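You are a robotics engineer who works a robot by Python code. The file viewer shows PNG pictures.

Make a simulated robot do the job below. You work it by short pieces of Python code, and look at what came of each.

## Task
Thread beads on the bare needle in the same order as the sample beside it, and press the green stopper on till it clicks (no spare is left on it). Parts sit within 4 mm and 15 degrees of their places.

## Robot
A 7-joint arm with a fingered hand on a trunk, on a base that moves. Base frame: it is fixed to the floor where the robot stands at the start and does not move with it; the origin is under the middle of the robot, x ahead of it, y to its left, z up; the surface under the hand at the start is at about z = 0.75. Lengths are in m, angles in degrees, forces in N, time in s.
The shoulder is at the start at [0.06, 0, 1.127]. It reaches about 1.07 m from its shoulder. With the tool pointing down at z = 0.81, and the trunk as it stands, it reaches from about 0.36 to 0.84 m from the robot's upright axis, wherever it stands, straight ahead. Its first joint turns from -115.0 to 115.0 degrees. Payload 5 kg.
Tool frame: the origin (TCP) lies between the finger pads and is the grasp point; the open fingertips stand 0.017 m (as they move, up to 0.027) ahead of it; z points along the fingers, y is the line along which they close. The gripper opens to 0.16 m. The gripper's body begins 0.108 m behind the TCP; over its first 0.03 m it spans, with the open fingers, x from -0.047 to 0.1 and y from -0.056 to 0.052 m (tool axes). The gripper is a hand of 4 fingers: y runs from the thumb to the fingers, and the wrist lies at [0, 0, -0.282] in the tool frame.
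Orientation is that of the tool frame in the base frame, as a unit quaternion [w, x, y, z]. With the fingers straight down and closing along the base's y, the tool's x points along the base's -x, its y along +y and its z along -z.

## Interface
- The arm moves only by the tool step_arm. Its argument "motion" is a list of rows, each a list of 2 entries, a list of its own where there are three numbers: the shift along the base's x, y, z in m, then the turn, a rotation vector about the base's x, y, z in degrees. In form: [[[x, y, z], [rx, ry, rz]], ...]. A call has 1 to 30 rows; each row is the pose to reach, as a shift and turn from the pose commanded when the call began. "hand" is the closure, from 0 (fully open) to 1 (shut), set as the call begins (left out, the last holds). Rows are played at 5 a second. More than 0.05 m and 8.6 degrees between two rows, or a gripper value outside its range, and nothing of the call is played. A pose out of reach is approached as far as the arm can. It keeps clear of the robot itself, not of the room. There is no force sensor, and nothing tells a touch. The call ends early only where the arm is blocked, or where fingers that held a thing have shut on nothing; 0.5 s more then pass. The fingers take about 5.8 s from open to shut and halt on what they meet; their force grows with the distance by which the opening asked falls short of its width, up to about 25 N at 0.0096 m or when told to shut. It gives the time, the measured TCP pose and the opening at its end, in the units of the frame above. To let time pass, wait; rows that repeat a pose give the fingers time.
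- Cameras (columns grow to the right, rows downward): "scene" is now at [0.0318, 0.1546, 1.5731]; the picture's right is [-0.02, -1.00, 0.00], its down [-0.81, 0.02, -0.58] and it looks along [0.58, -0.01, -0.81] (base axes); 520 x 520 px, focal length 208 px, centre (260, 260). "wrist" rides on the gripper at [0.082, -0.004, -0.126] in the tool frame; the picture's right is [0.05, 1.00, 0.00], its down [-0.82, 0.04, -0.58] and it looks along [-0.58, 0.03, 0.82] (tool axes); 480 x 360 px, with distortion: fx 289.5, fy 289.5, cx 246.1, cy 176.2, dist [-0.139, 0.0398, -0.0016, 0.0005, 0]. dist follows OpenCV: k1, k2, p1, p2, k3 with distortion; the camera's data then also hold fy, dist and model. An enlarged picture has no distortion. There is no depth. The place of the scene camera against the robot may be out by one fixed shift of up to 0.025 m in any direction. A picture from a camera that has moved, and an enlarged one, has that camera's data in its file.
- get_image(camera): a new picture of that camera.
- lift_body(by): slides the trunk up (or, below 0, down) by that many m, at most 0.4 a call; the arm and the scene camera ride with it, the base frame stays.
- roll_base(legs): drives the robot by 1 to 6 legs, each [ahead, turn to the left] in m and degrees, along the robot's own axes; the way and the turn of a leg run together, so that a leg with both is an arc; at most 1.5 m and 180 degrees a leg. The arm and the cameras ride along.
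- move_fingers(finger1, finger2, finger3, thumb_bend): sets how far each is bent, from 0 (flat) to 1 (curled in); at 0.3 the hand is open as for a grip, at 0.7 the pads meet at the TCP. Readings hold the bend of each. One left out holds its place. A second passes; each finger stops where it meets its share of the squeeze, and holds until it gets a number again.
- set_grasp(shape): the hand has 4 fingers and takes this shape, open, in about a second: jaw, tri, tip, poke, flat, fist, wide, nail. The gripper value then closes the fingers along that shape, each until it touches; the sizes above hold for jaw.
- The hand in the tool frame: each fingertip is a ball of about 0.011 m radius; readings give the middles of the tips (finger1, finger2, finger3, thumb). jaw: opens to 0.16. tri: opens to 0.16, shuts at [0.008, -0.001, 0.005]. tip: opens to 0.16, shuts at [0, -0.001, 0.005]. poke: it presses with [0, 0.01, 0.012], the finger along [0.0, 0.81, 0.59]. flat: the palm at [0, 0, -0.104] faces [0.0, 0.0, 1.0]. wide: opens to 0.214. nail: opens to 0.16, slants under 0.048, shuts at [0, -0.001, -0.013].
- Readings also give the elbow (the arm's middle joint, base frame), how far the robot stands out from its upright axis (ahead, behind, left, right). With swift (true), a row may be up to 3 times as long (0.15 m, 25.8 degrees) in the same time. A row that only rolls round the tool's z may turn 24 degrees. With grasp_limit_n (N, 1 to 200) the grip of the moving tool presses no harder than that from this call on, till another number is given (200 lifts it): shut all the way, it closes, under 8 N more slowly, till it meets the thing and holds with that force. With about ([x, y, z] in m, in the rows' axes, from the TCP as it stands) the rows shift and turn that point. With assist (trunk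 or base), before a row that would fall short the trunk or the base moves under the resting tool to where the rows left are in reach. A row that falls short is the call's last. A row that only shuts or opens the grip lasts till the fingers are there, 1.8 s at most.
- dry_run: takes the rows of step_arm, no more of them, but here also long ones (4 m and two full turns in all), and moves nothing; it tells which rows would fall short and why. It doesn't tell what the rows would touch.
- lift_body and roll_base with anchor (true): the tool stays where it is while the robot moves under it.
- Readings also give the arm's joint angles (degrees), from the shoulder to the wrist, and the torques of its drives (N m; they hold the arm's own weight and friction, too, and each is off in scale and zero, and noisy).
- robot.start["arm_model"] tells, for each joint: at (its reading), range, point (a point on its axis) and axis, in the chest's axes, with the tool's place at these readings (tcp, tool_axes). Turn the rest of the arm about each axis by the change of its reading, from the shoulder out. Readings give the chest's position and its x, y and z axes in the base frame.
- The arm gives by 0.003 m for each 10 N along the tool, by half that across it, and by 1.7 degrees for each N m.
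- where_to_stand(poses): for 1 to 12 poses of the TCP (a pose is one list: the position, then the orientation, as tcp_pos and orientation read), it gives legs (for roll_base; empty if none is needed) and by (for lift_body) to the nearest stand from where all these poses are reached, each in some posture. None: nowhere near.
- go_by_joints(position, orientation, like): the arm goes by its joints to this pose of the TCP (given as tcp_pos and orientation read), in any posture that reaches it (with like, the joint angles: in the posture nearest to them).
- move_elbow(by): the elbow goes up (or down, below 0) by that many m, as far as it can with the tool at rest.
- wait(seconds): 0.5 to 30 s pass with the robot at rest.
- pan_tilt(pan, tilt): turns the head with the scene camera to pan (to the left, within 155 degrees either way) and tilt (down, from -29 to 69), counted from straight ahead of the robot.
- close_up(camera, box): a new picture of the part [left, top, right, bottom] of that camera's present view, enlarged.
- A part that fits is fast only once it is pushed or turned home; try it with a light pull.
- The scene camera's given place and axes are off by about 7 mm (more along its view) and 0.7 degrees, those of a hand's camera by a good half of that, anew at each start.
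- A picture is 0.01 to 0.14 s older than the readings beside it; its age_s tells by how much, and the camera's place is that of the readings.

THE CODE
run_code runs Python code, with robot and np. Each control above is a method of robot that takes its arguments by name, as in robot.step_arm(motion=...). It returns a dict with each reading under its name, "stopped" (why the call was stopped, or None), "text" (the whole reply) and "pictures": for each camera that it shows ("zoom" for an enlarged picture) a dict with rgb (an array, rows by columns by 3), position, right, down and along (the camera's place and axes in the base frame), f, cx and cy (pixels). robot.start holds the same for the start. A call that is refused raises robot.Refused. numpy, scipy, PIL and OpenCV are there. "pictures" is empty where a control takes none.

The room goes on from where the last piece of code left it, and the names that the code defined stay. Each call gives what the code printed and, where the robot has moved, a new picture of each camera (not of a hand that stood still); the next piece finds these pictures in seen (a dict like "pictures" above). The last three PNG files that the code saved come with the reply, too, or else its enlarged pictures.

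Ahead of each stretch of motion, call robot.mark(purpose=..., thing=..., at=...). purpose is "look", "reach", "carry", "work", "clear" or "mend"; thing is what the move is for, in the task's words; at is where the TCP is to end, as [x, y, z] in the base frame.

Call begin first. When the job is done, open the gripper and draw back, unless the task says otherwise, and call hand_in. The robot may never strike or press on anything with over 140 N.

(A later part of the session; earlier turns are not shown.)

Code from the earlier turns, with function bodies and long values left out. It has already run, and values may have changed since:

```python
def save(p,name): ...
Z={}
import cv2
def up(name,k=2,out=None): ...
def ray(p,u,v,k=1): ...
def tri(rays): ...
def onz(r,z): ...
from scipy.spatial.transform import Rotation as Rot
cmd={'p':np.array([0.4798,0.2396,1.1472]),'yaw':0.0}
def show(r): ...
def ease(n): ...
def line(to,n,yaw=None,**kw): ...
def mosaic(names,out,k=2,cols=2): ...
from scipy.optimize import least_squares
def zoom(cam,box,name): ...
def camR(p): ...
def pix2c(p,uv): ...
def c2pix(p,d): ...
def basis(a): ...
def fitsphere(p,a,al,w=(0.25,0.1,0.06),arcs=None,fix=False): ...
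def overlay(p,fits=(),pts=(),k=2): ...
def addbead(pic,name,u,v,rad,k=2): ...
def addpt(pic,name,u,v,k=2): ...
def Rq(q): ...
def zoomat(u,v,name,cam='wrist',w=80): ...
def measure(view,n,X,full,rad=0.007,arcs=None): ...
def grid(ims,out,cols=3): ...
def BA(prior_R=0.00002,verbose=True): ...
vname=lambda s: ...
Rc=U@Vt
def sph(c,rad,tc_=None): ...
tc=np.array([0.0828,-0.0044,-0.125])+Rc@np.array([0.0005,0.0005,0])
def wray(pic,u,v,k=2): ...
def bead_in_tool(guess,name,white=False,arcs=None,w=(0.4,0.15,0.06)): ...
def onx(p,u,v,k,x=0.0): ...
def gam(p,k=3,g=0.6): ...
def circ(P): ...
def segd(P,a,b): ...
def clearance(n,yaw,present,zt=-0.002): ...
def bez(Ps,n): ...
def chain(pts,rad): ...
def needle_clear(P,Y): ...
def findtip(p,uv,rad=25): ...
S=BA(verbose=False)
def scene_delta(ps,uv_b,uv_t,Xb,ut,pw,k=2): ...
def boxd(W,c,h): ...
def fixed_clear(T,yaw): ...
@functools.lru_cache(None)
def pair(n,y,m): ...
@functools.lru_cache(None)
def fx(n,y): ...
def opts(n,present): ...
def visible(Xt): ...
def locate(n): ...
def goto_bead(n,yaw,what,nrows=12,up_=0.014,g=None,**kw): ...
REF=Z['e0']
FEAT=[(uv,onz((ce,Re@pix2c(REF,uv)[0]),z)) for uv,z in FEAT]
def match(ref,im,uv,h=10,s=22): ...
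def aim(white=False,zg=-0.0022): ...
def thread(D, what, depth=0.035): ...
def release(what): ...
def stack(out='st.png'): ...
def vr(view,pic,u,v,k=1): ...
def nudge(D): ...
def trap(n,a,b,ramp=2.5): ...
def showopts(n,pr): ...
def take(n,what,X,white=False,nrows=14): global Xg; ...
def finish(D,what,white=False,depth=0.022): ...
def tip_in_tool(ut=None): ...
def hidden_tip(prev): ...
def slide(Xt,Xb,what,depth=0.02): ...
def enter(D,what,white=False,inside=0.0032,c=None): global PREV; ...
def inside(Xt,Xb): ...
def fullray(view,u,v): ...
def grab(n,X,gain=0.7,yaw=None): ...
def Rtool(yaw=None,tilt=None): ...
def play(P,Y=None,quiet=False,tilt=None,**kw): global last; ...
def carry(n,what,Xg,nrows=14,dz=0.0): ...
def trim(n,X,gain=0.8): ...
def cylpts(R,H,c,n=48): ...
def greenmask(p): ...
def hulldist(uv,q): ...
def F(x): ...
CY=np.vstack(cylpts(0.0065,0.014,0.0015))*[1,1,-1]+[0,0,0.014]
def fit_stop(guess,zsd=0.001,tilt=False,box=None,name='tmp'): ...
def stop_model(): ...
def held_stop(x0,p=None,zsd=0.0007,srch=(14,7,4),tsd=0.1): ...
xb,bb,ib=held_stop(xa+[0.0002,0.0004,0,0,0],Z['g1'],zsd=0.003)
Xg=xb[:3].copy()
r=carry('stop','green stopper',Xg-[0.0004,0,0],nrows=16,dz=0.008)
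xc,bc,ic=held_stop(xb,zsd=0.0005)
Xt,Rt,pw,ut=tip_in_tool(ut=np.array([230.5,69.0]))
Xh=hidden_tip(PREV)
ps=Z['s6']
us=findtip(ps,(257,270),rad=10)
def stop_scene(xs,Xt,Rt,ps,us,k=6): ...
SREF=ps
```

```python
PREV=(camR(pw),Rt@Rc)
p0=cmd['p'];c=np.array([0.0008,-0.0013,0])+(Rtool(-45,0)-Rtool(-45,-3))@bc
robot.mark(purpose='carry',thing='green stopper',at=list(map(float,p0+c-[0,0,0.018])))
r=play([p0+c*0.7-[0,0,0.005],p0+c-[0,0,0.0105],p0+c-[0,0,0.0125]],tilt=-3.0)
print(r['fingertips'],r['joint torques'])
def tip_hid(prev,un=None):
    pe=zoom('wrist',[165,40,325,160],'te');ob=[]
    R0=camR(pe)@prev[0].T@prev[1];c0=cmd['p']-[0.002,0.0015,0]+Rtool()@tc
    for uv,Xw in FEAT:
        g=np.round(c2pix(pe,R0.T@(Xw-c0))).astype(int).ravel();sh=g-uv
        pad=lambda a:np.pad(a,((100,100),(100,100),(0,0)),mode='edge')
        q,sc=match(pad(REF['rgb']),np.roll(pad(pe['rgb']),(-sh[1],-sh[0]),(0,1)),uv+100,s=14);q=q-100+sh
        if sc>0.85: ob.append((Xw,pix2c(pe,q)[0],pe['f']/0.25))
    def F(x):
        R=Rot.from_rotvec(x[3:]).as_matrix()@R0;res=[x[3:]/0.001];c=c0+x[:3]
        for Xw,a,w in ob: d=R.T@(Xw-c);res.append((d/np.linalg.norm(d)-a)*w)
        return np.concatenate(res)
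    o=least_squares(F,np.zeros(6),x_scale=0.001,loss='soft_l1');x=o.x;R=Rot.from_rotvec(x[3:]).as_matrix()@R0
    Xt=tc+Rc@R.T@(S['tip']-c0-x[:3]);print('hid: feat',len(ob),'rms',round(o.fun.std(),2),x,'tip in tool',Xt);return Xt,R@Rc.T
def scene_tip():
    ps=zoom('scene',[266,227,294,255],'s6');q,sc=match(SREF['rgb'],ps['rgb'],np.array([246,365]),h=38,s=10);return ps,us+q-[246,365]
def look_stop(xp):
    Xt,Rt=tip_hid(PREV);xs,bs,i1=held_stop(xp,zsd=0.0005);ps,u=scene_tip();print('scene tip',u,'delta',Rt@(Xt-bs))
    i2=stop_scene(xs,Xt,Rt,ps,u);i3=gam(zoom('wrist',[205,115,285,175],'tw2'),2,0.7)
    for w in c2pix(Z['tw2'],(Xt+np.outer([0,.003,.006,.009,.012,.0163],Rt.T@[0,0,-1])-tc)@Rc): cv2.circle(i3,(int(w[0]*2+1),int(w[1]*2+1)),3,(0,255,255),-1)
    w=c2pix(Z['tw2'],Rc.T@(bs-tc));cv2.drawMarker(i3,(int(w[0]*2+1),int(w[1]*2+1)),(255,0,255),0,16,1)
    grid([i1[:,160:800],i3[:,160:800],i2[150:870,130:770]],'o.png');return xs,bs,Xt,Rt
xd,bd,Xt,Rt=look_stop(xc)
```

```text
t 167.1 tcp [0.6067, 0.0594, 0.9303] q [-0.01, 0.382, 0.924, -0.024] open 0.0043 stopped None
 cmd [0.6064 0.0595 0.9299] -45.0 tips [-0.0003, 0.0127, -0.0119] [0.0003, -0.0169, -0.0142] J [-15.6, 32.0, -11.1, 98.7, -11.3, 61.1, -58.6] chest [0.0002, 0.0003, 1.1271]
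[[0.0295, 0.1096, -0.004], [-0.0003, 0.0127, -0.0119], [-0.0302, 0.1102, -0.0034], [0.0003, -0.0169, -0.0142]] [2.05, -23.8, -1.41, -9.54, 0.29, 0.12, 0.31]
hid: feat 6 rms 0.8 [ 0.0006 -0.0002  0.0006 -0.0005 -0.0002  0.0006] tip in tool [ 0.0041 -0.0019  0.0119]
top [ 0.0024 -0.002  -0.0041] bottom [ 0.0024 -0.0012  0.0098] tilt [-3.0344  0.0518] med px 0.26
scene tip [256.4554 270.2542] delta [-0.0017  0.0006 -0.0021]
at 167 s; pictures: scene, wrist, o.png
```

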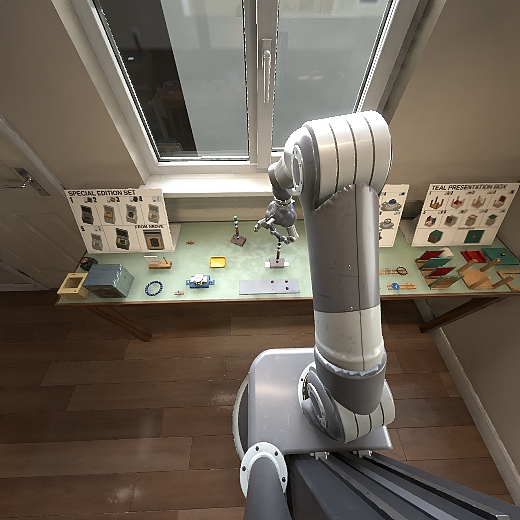

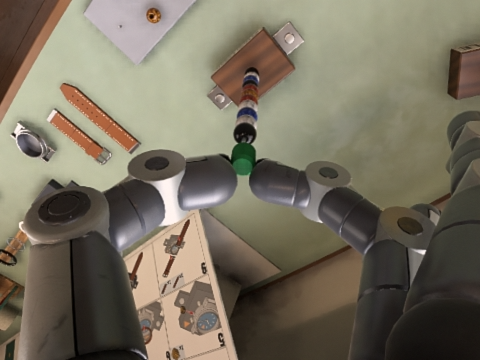

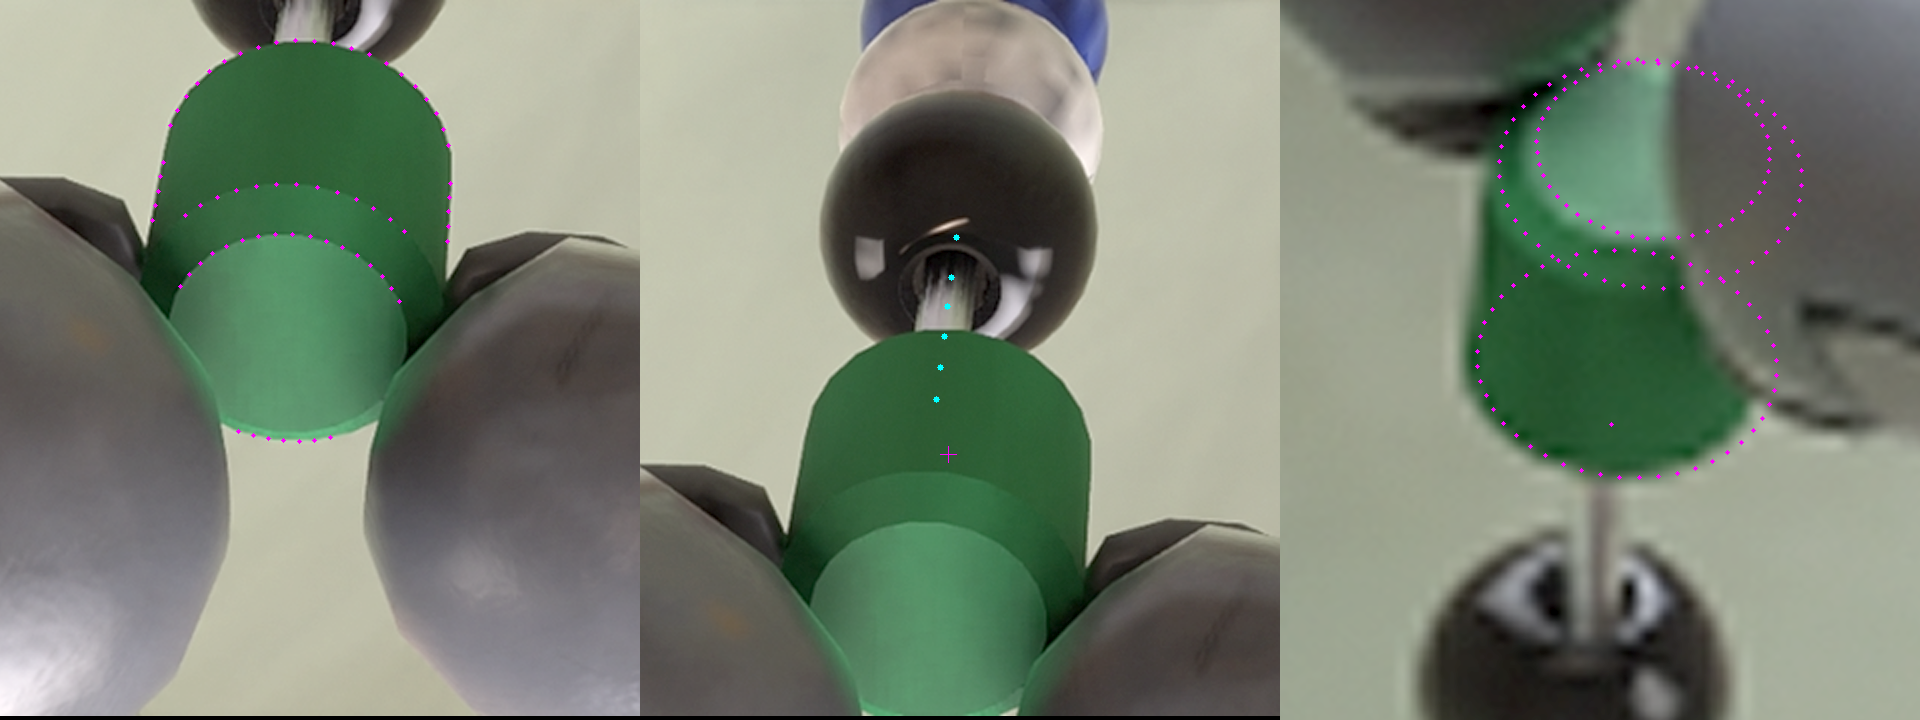

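```python
p0=cmd['p'];c=np.array([-0.0010,0.0003,0])
r=play([p0+c-[0,0,0.0005],p0+c-[0,0,0.002],p0+c-[0,0,0.0047]])
print(r['fingertips'],r['joint torques'])
xe,be,Xt,Rt=look_stop(xd)
```

```text
t 168.1 tcp [0.6053, 0.0587, 0.9248] q [-0.011, 0.381, 0.924, -0.024] open 0.0043 stopped None
 cmd [0.6054 0.0598 0.9252] -45.0 tips [-0.0003, 0.0127, -0.0119] [0.0003, -0.0169, -0.0142] J [-15.6, 32.3, -11.0, 99.2, -11.0, 60.2, -58.4] chest [0.0004, 0.0003, 1.1271]
[[0.0295, 0.1096, -0.004], [-0.0003, 0.0127, -0.0119], [-0.0302, 0.1102, -0.0034], [0.0003, -0.0169, -0.0142]] [2.16, -24.87, -1.52, -9.4, 0.27, 0.04, 0.4]
hid: feat 6 rms 0.71 [ 0.0004 -0.0006 -0.0006 -0.0002 -0.      0.0005] tip in tool [ 0.0033 -0.001   0.006 ]
top [ 0.0024 -0.002  -0.0042] bottom [ 0.0025 -0.0012  0.0098] tilt [-3.0245  0.143 ] med px 0.25
scene tip [256.4538 270.4413] delta [-0.0003  0.0009  0.0038]
at 168 s; pictures: scene, wrist, o.png
```

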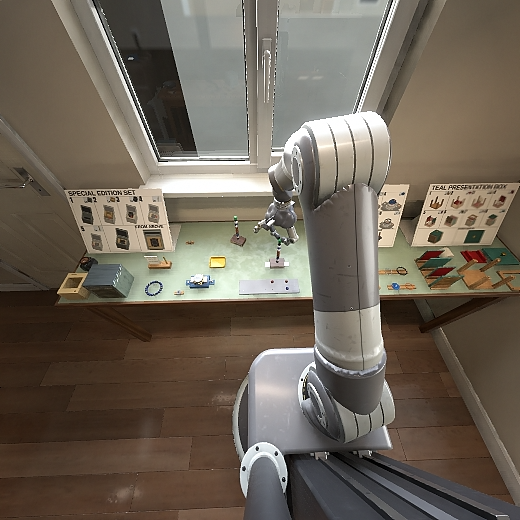

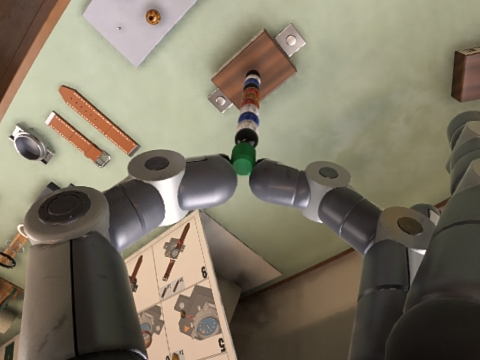

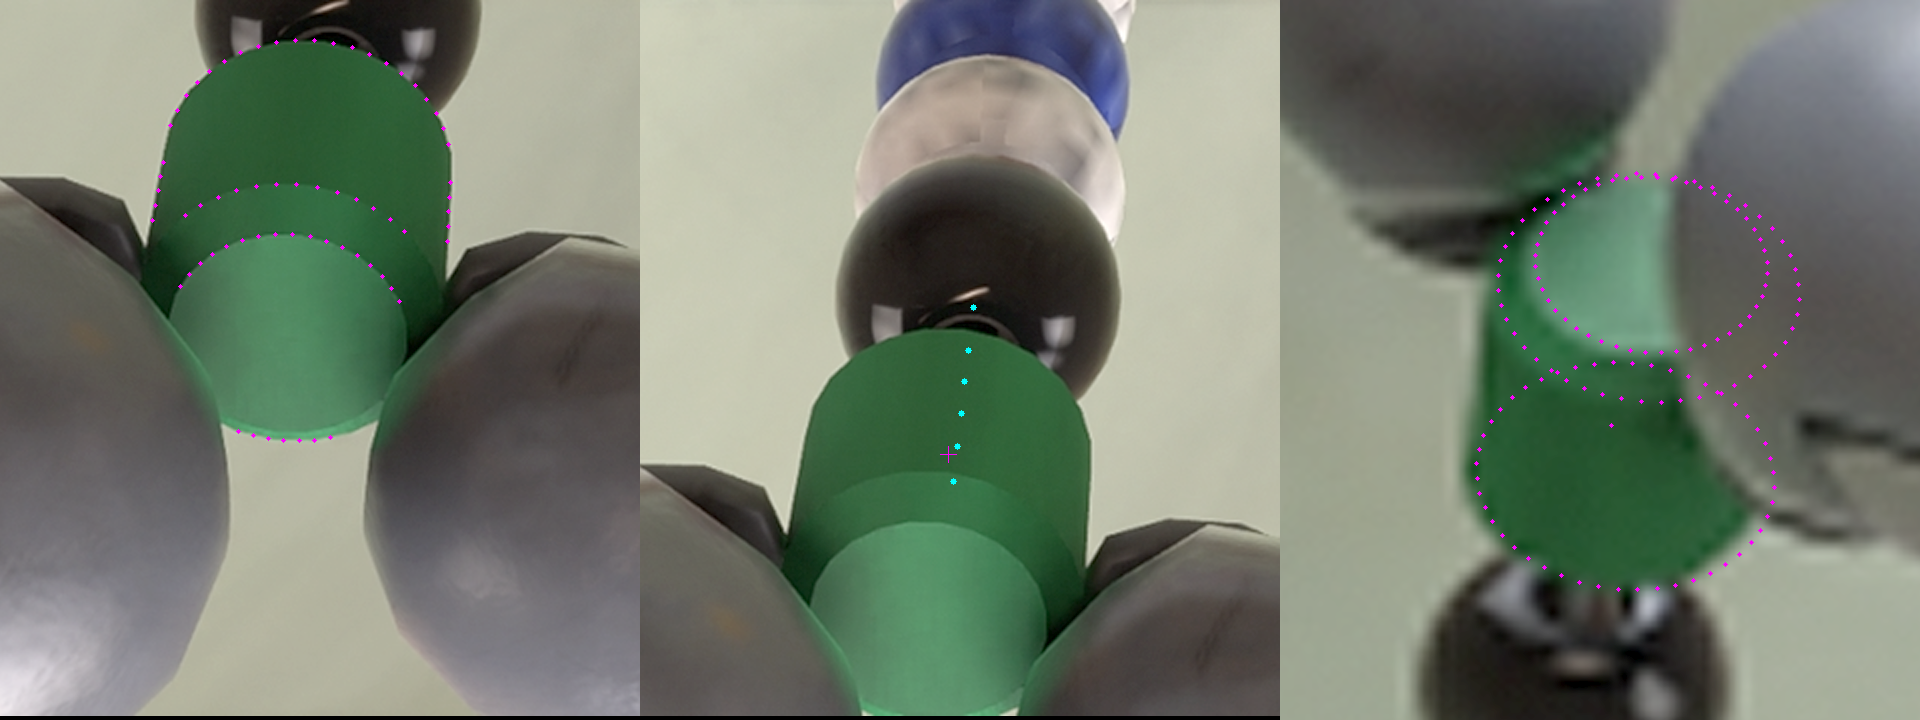

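```python
p0=cmd['p'];c=np.array([0.0,0.0004,0])
robot.mark(purpose='work',thing='green stopper',at=list(map(float,p0+c-[0,0,0.008])))
r=play([p0+c-[0,0,z] for z in (0.002,0.0045,0.0065,0.008)])
print(r['fingertips'],r['joint torques'])
xf,bf,Xt,Rt=look_stop(xe)
```

```text
t 169.2 tcp [0.6057, 0.0595, 0.9193] q [-0.009, 0.381, 0.924, -0.023] open 0.0049 stopped None
 cmd [0.6054 0.0602 0.9172] -45.0 tips [-0.0003, 0.0127, -0.0119] [0.0003, -0.0169, -0.0142] J [-15.5, 32.8, -10.8, 99.4, -10.6, 59.1, -58.0] chest [0.0002, 0.0002, 1.1272]
[[0.0295, 0.1096, -0.004], [-0.0003, 0.0127, -0.0119], [-0.0302, 0.1102, -0.0034], [0.0003, -0.0169, -0.0142]] [1.46, -23.31, -0.79, -7.83, 0.52, 0.55, 0.36]
hid: feat 6 rms 0.61 [ 0.0003 -0.0005  0.001   0.0001 -0.0002 -0.001 ] tip in tool [ 0.003  -0.002  -0.0003]
top [ 0.0024 -0.0018 -0.0044] bottom [ 0.0023 -0.0011  0.0096] tilt [-3.1142 -0.421 ] med px 0.24
scene tip [256.3268 270.2993] delta [-0.0008  0.0002  0.0098]
at 169 s; pictures: scene, wrist, o.png
```

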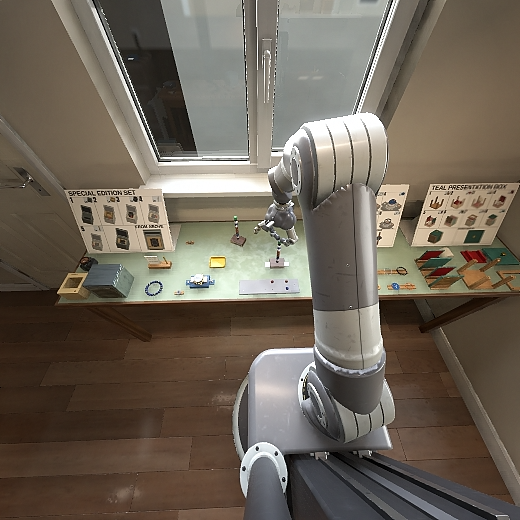

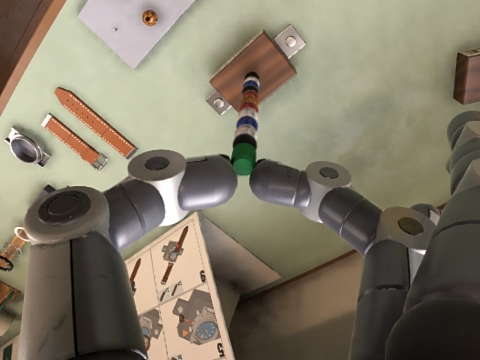

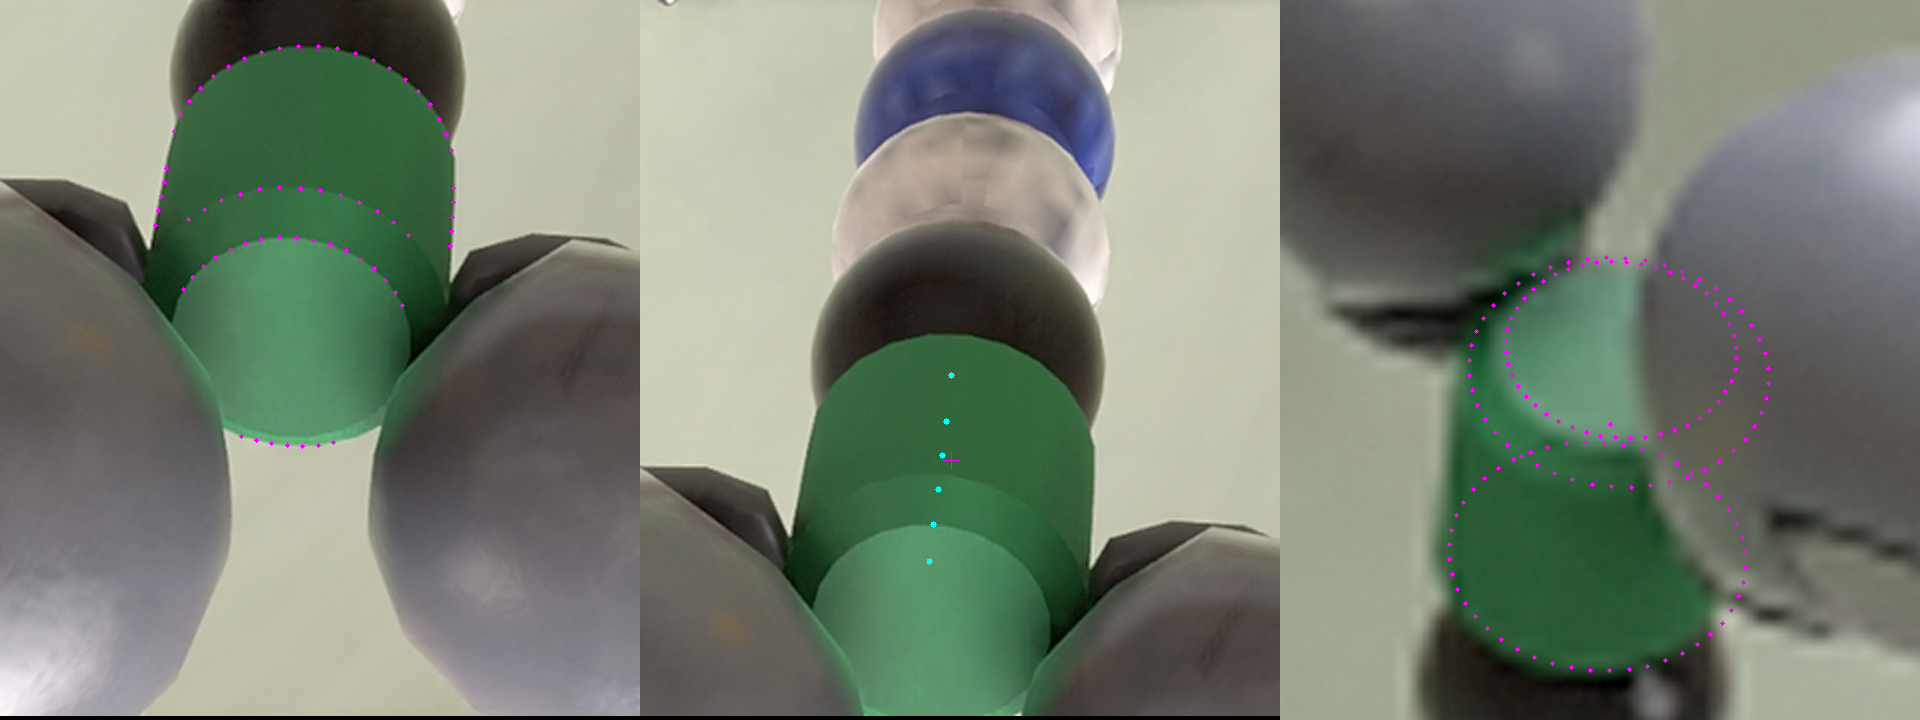

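```python
SA=Z['s6'];p0=cmd['p']
robot.mark(purpose='work',thing='green stopper',at=list(map(float,p0-[0,0,0.0045])))
r=play([p0-[0,0,z] for z in (0.001,0.0025,0.0038,0.0045)],hand=1.0,grasp_limit_n=14)
print(r['fingertips'],r['joint torques'])
xg,bg,Xt,Rt=look_stop(xf);SB=Z['s6']
cr=lambda p:gam(p,6,0.7)[220*6:400*6,195*6:305*6]
grid([cr(SA),cr(SB)],'p2.png')
```

```text
t 170.1 tcp [0.6058, 0.0596, 0.9168] q [-0.009, 0.382, 0.924, -0.023] open 0.0049 stopped None
 cmd [0.6054 0.0602 0.9127] -45.0 tips [-0.0003, 0.0127, -0.0119] [0.0003, -0.0169, -0.0142] J [-15.5, 33.1, -10.8, 99.3, -10.5, 59.0, -58.0] chest [-0.0007, -0.0005, 1.126]
[[0.0289, 0.0975, 0.0036], [-0.0003, 0.0127, -0.0119], [-0.03, 0.0972, 0.0027], [0.0003, -0.0169, -0.0142]] [0.59, -20.09, 0.85, -7.82, 0.76, -0.1, 0.31]
hid: feat 5 rms 0.49 [ 0.0002 -0.0013  0.0049 -0.0003  0.      0.0001] tip in tool [ 0.0034 -0.0016 -0.001 ]
top [ 0.0023 -0.002  -0.0048] bottom [ 0.0023 -0.0013  0.0092] tilt [-2.7265 -0.2689] med px 0.21
scene tip [254.8954 270.2944] delta [-0.0006  0.001   0.0102]
at 170 s; pictures: scene, wrist, o.png, p2.png
```

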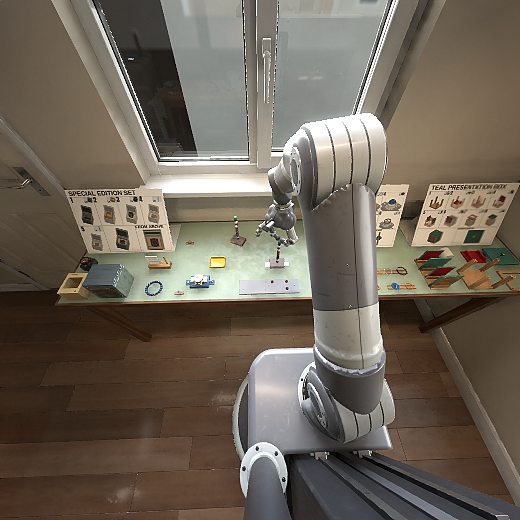

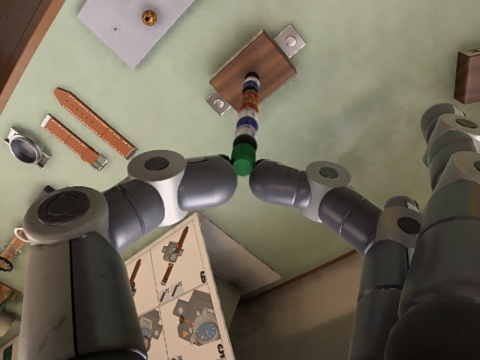

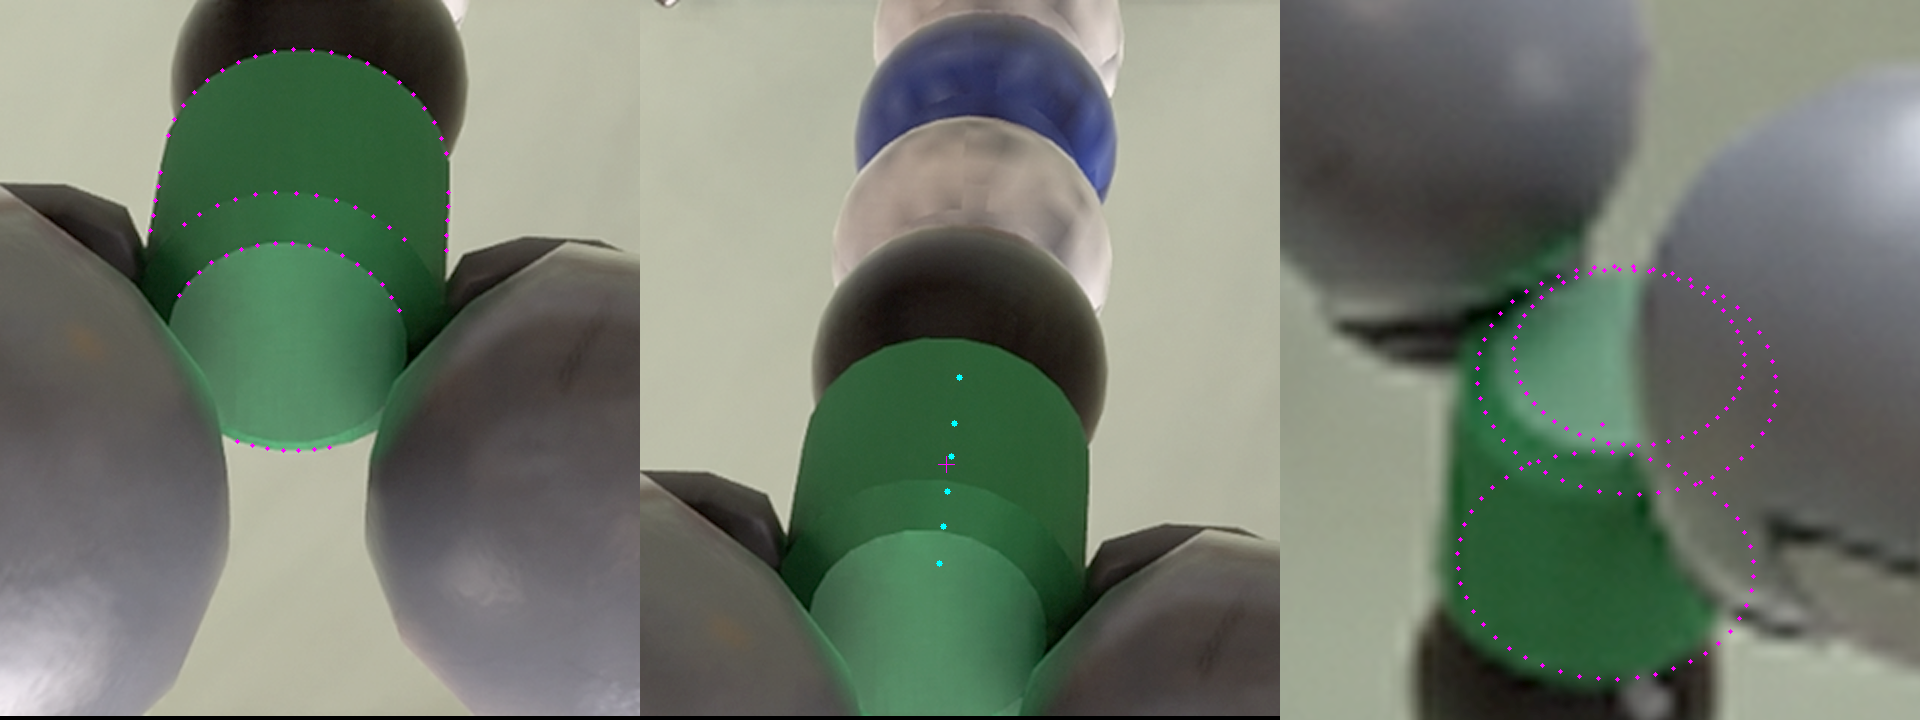

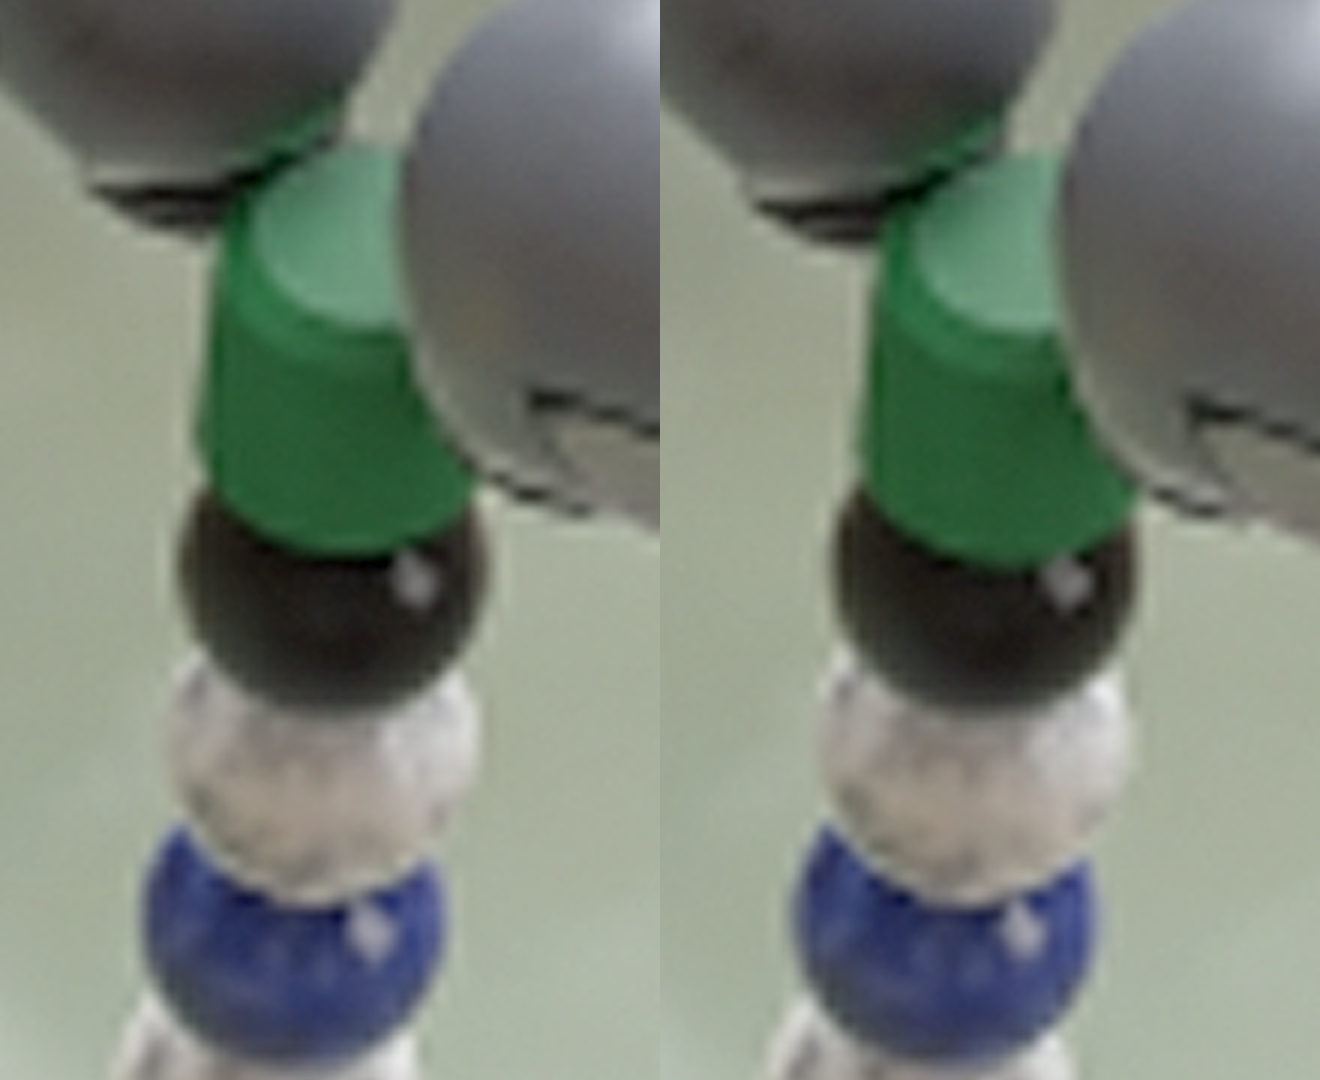

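```python
print({k:v for k,v in S.items() if not any(s in k for s in ('red','blue','white','black','amb'))})
pa=zoom('scene',[222,210,250,238],'sa');pb=zoom('scene',[266,236,294,264],'sb')
grid([gam(pa,2,0.7),gam(pb,2,0.7)],'o.png');print(pa['position'],pa['f'])
```

```text
{'he': array([-0.0004, -0.0011, -0.0007, -0.0024,  0.0009, -0.0017]), 'zb': np.float64(0.7634775110742945), 'R': np.float64(0.007004192543383979), 'bias': np.float64(-0.8050561728797854), 'biasw': np.float64(0.07222354461731983), 'base': array([0.6007, 0.0593, 0.7691]), 'tip': array([0.6007, 0.0593, 0.9187]), 'cam': {'a': (array([0.4042, 0.2328, 1.0962]), array([[ 0.6675,  0.6096,  0.4275],
       [ 0.7446, -0.5435, -0.3876],
       [-0.0039,  0.577 , -0.8167]]), array([ 0.0003, -0.0011,  0.0005, -0.0009, -0.0001,  0.0005])), 'b': (array([0.4005, 0.209 , 0.9271]), array([[ 0.6668,  0.6103,  0.4277],
       [ 0.7452, -0.5432, -0.3867],
       [-0.0036,  0.5766, -0.817 ]]), array([ 0.0008, -0.0001,  0.0001,  0.    , -0.0006,  0.0007])), 'c': (array([0.4016, 0.2091, 0.9017]), array([[ 0.6669,  0.6103,  0.4275],
       [ 0.7451, -0.5425, -0.3879],
       [-0.0048,  0.5773, -0.8165]]), array([-0.0015,  0.0005,  0.0001, -0.    ,  0.0012, -0.0004])), 'd': (array([0.422 , 0.2246, 0.9007]), array([[ 0.8648,  0.4107,  0.2889],
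       [ 0.5021, -0.7038, -0.5026],
       [-0.0031,  0.5797, -0.8148]]), array([ 0.0001,  0.0009, -0.0002, -0.    ,  0.0002, -0.0003])), 'e': (array([0.5401, 0.1144, 1.0601]), array([[ 0.6689,  0.6048,  0.4321],
       [ 0.7433, -0.544 , -0.3892],
       [-0.0004,  0.5816, -0.8135]]), array([-0.0001, -0.0002, -0.0003,  0.0007, -0.0018, -0.0001])), 'w': (array([0.3954, 0.2339, 1.2729]), array([[-0.0536,  0.8141,  0.5782],
       [ 0.9986,  0.0437,  0.0312],
       [ 0.0001,  0.5791, -0.8153]]), array([-0.0001, -0.    , -0.0003, -0.0003,  0.0005, -0.0002]))}, 'bk1': array([0.4577, 0.2262, 0.7635]), 'bk2': array([0.4949, 0.179 , 0.7635]), 'bk3': array([0.4626, 0.1532, 0.7635]), 'wh1': array([0.4629, 0.1215, 0.7635]), 'wh2': array([0.4628, 0.0895, 0.7635]), 'wh3': array([0.4627, 0.0576, 0.7635]), 'stop': array([ 0.4704, -0.008 ,  0.7711])}
[0.0309 0.1541 1.5733] 3328.6
at 170 s; pictures: none, as the robot has not moved
```

View /workdir/runs/start0/o.png

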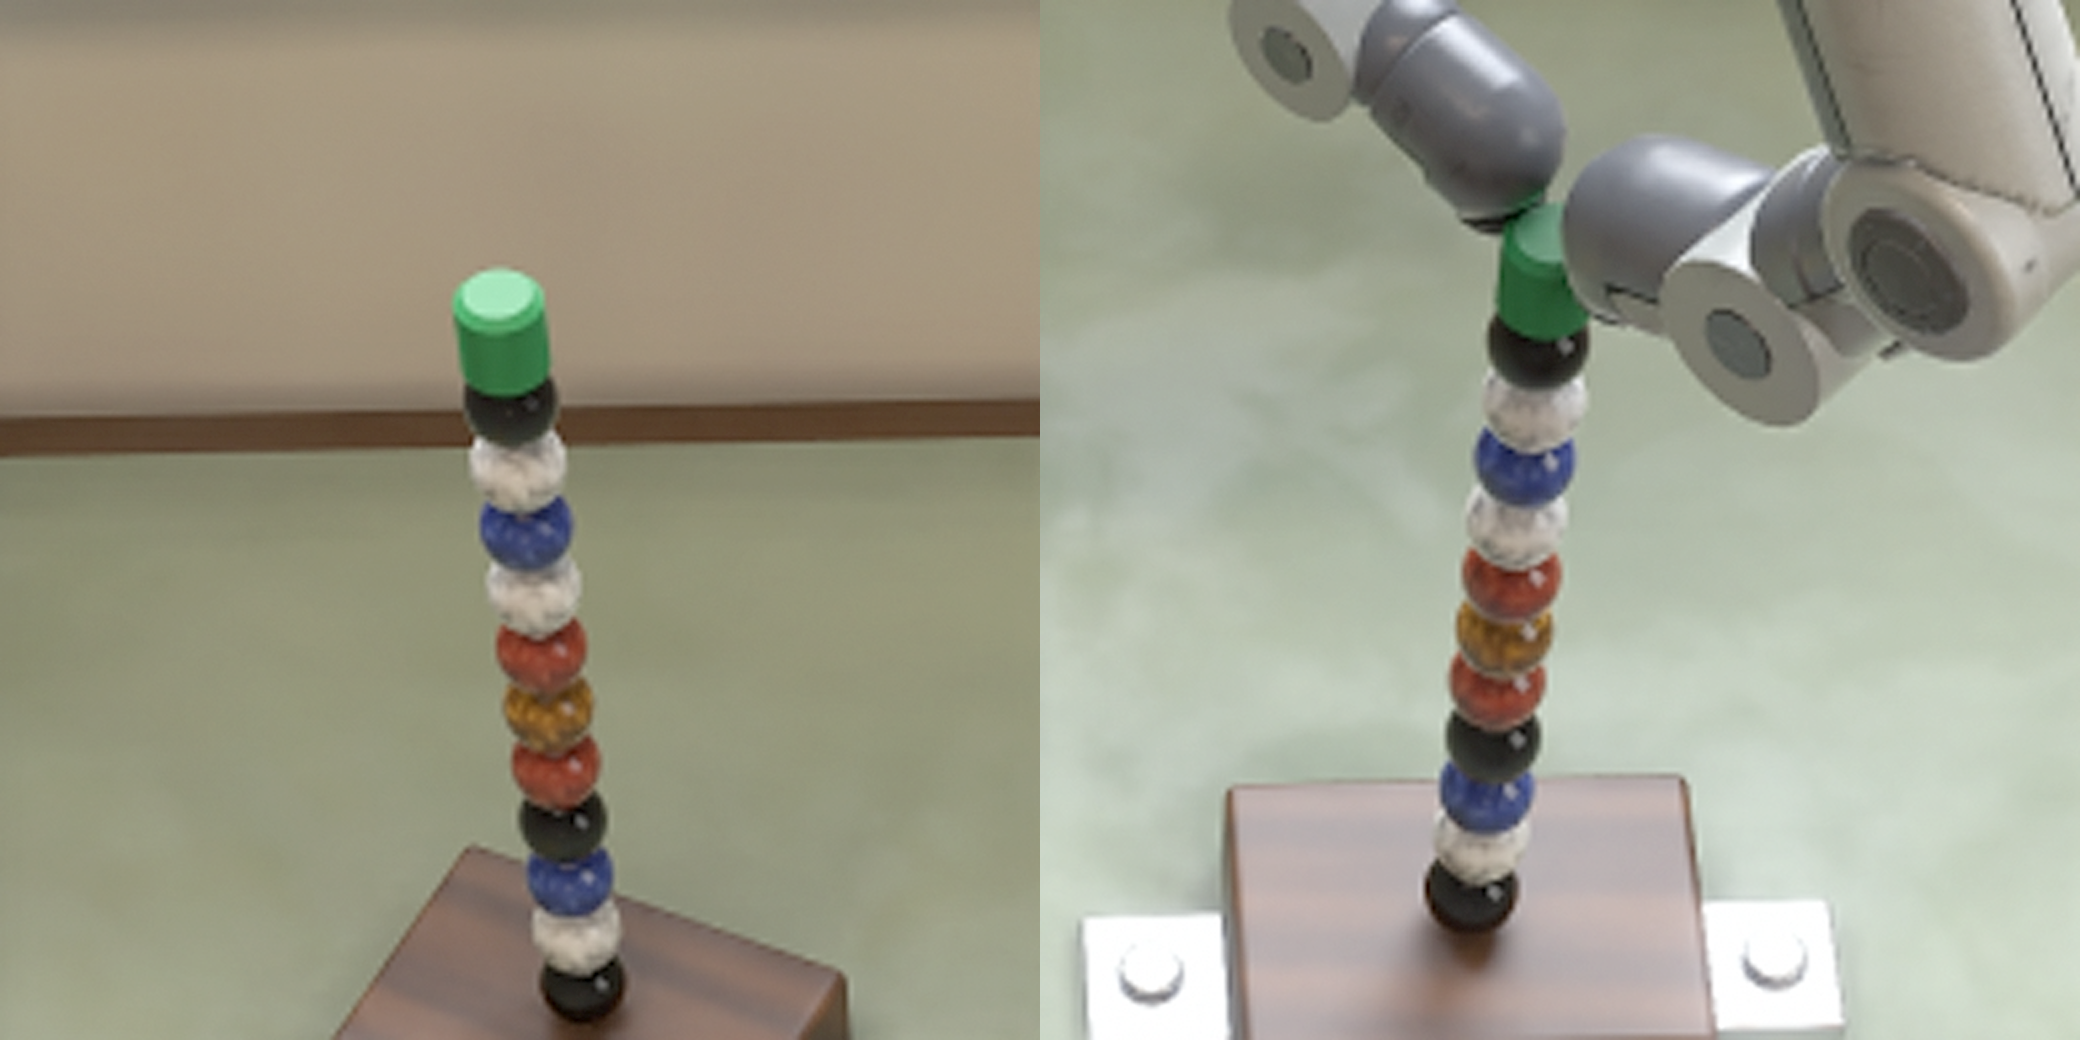

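```python
p0=cmd['p'];WB=Z['tw2']
robot.mark(purpose='work',thing='green stopper',at=list(map(float,p0-[0,0,0.004])))
r=play([p0-[0,0,z] for z in (0.0015,0.003,0.004)])
print(r['fingertips'],r['joint torques'])
xh,bh,Xt,Rt=look_stop(xg);SC=Z['s6'];WC=Z['tw2']
grid([cr(SA),cr(SB),cr(SC)],'p2.png')
```

```text
t 170.9 tcp [0.6058, 0.0597, 0.9163] q [-0.008, 0.382, 0.924, -0.022] open 0.0061 stopped None
 cmd [0.6054 0.0602 0.9087] -45.0 tips [-0.0003, 0.0127, -0.0119] [0.0003, -0.0169, -0.0142] J [-15.4, 33.1, -10.7, 99.3, -10.5, 58.8, -57.9] chest [-0.001, -0.0005, 1.126]
[[0.03, 0.0946, 0.0043], [-0.0003, 0.0127, -0.0119], [-0.0301, 0.0942, 0.0041], [0.0003, -0.0169, -0.0142]] [0.12, -16.88, 0.9, -5.13, 1.01, 0.31, 0.41]
hid: feat 5 rms 0.36 [-0.0002 -0.0011  0.0077  0.0001 -0.     -0.0004] tip in tool [ 0.0033 -0.0017 -0.0019]
top [ 0.0023 -0.0021 -0.0052] bottom [ 0.0023 -0.0015  0.0088] tilt [-2.6607 -0.2364] med px 0.24
scene tip [255.141  269.8005] delta [-0.0005  0.0009  0.0107]
at 171 s; pictures: scene, wrist, o.png, p2.png
```

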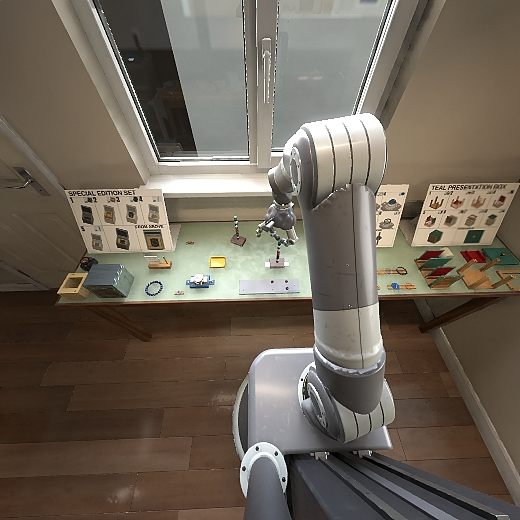

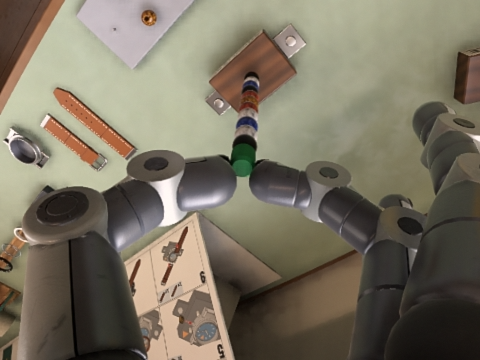

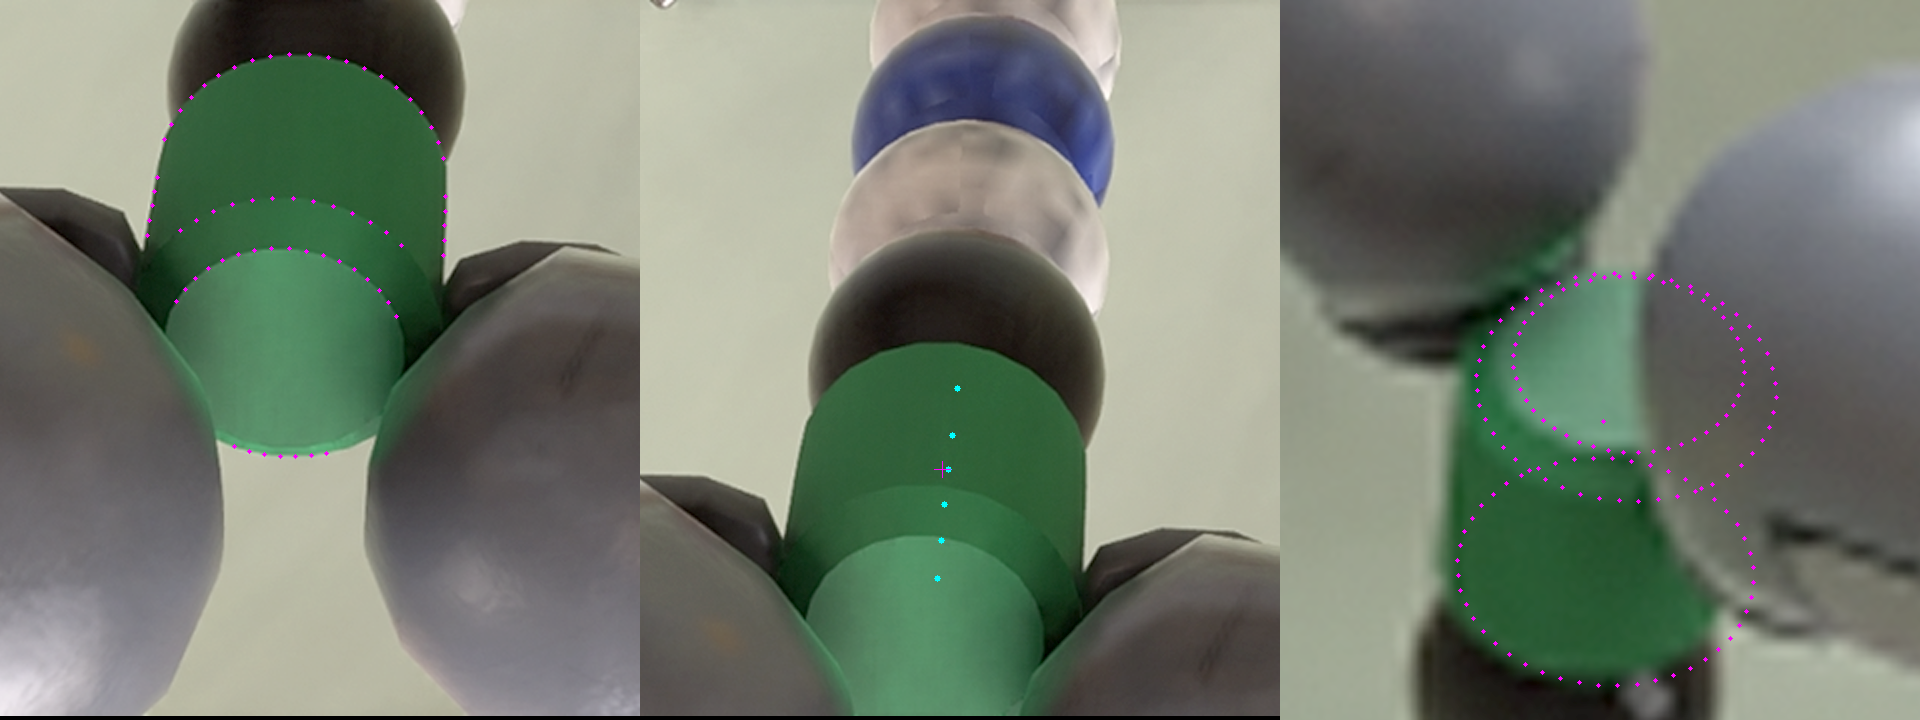

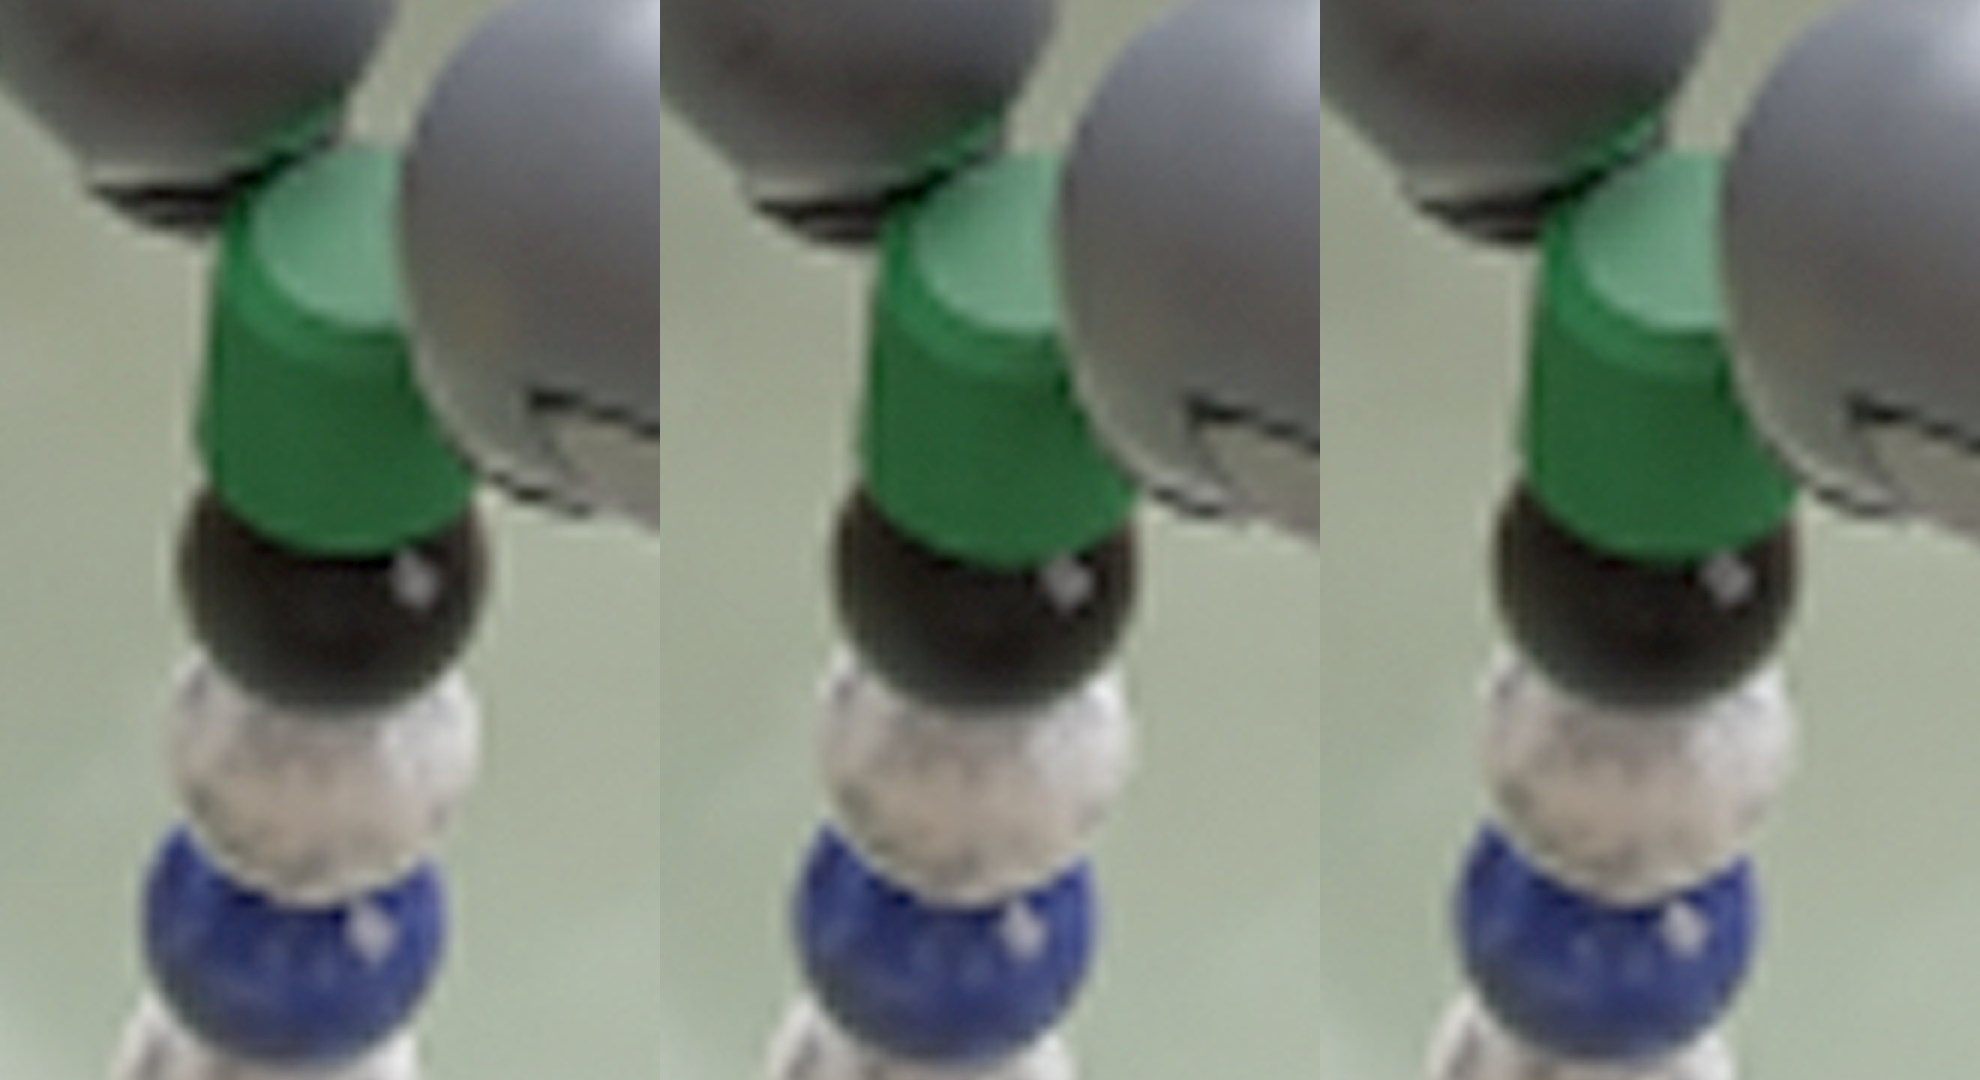

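```python
p0=cmd['p']
robot.mark(purpose='work',thing='green stopper',at=[float(p0[0]),float(p0[1]),0.9205])
r=play([np.r_[p0[:2],z] for z in (0.912,0.916,0.919,0.9205)],hand=1.0,grasp_limit_n=5)
print(r['fingertips'],r['joint torques'])
xi,bi,Xt,Rt=look_stop(xe);SD=Z['s6'];WD=Z['tw2']
grid([cr(SA),cr(SC),cr(SD)],'p2.png')
```

```text
t 172.2 tcp [0.6054, 0.0604, 0.9203] q [-0.01, 0.382, 0.924, -0.024] open 0.0034 stopped None
 cmd [0.6054 0.0602 0.9205] -45.0 tips [0.0, 0.0126, -0.0109] [0.0003, -0.0169, -0.0142] J [-15.5, 32.6, -10.7, 99.4, -10.8, 59.5, -58.0] chest [0.0007, -0.0009, 1.1273]
[[0.0303, 0.0955, 0.0037], [0.0, 0.0126, -0.0109], [-0.0303, 0.0962, 0.0044], [0.0003, -0.0169, -0.0142]] [1.48, -26.78, -1.12, -10.76, 0.2, 0.29, 0.32]
hid: feat 6 rms 0.9 [-0.0002 -0.0003 -0.0003  0.     -0.0001 -0.0008] tip in tool [ 0.0022 -0.0016  0.0015]
top [ 0.0013 -0.002  -0.0024] bottom [ 0.0012 -0.0013  0.0116] tilt [-2.8909 -0.4304] med px 0.27
scene tip [256.6223 270.4587] delta [-0.0005  0.0008  0.0101]
at 172 s; pictures: scene, wrist, o.png, p2.png
```

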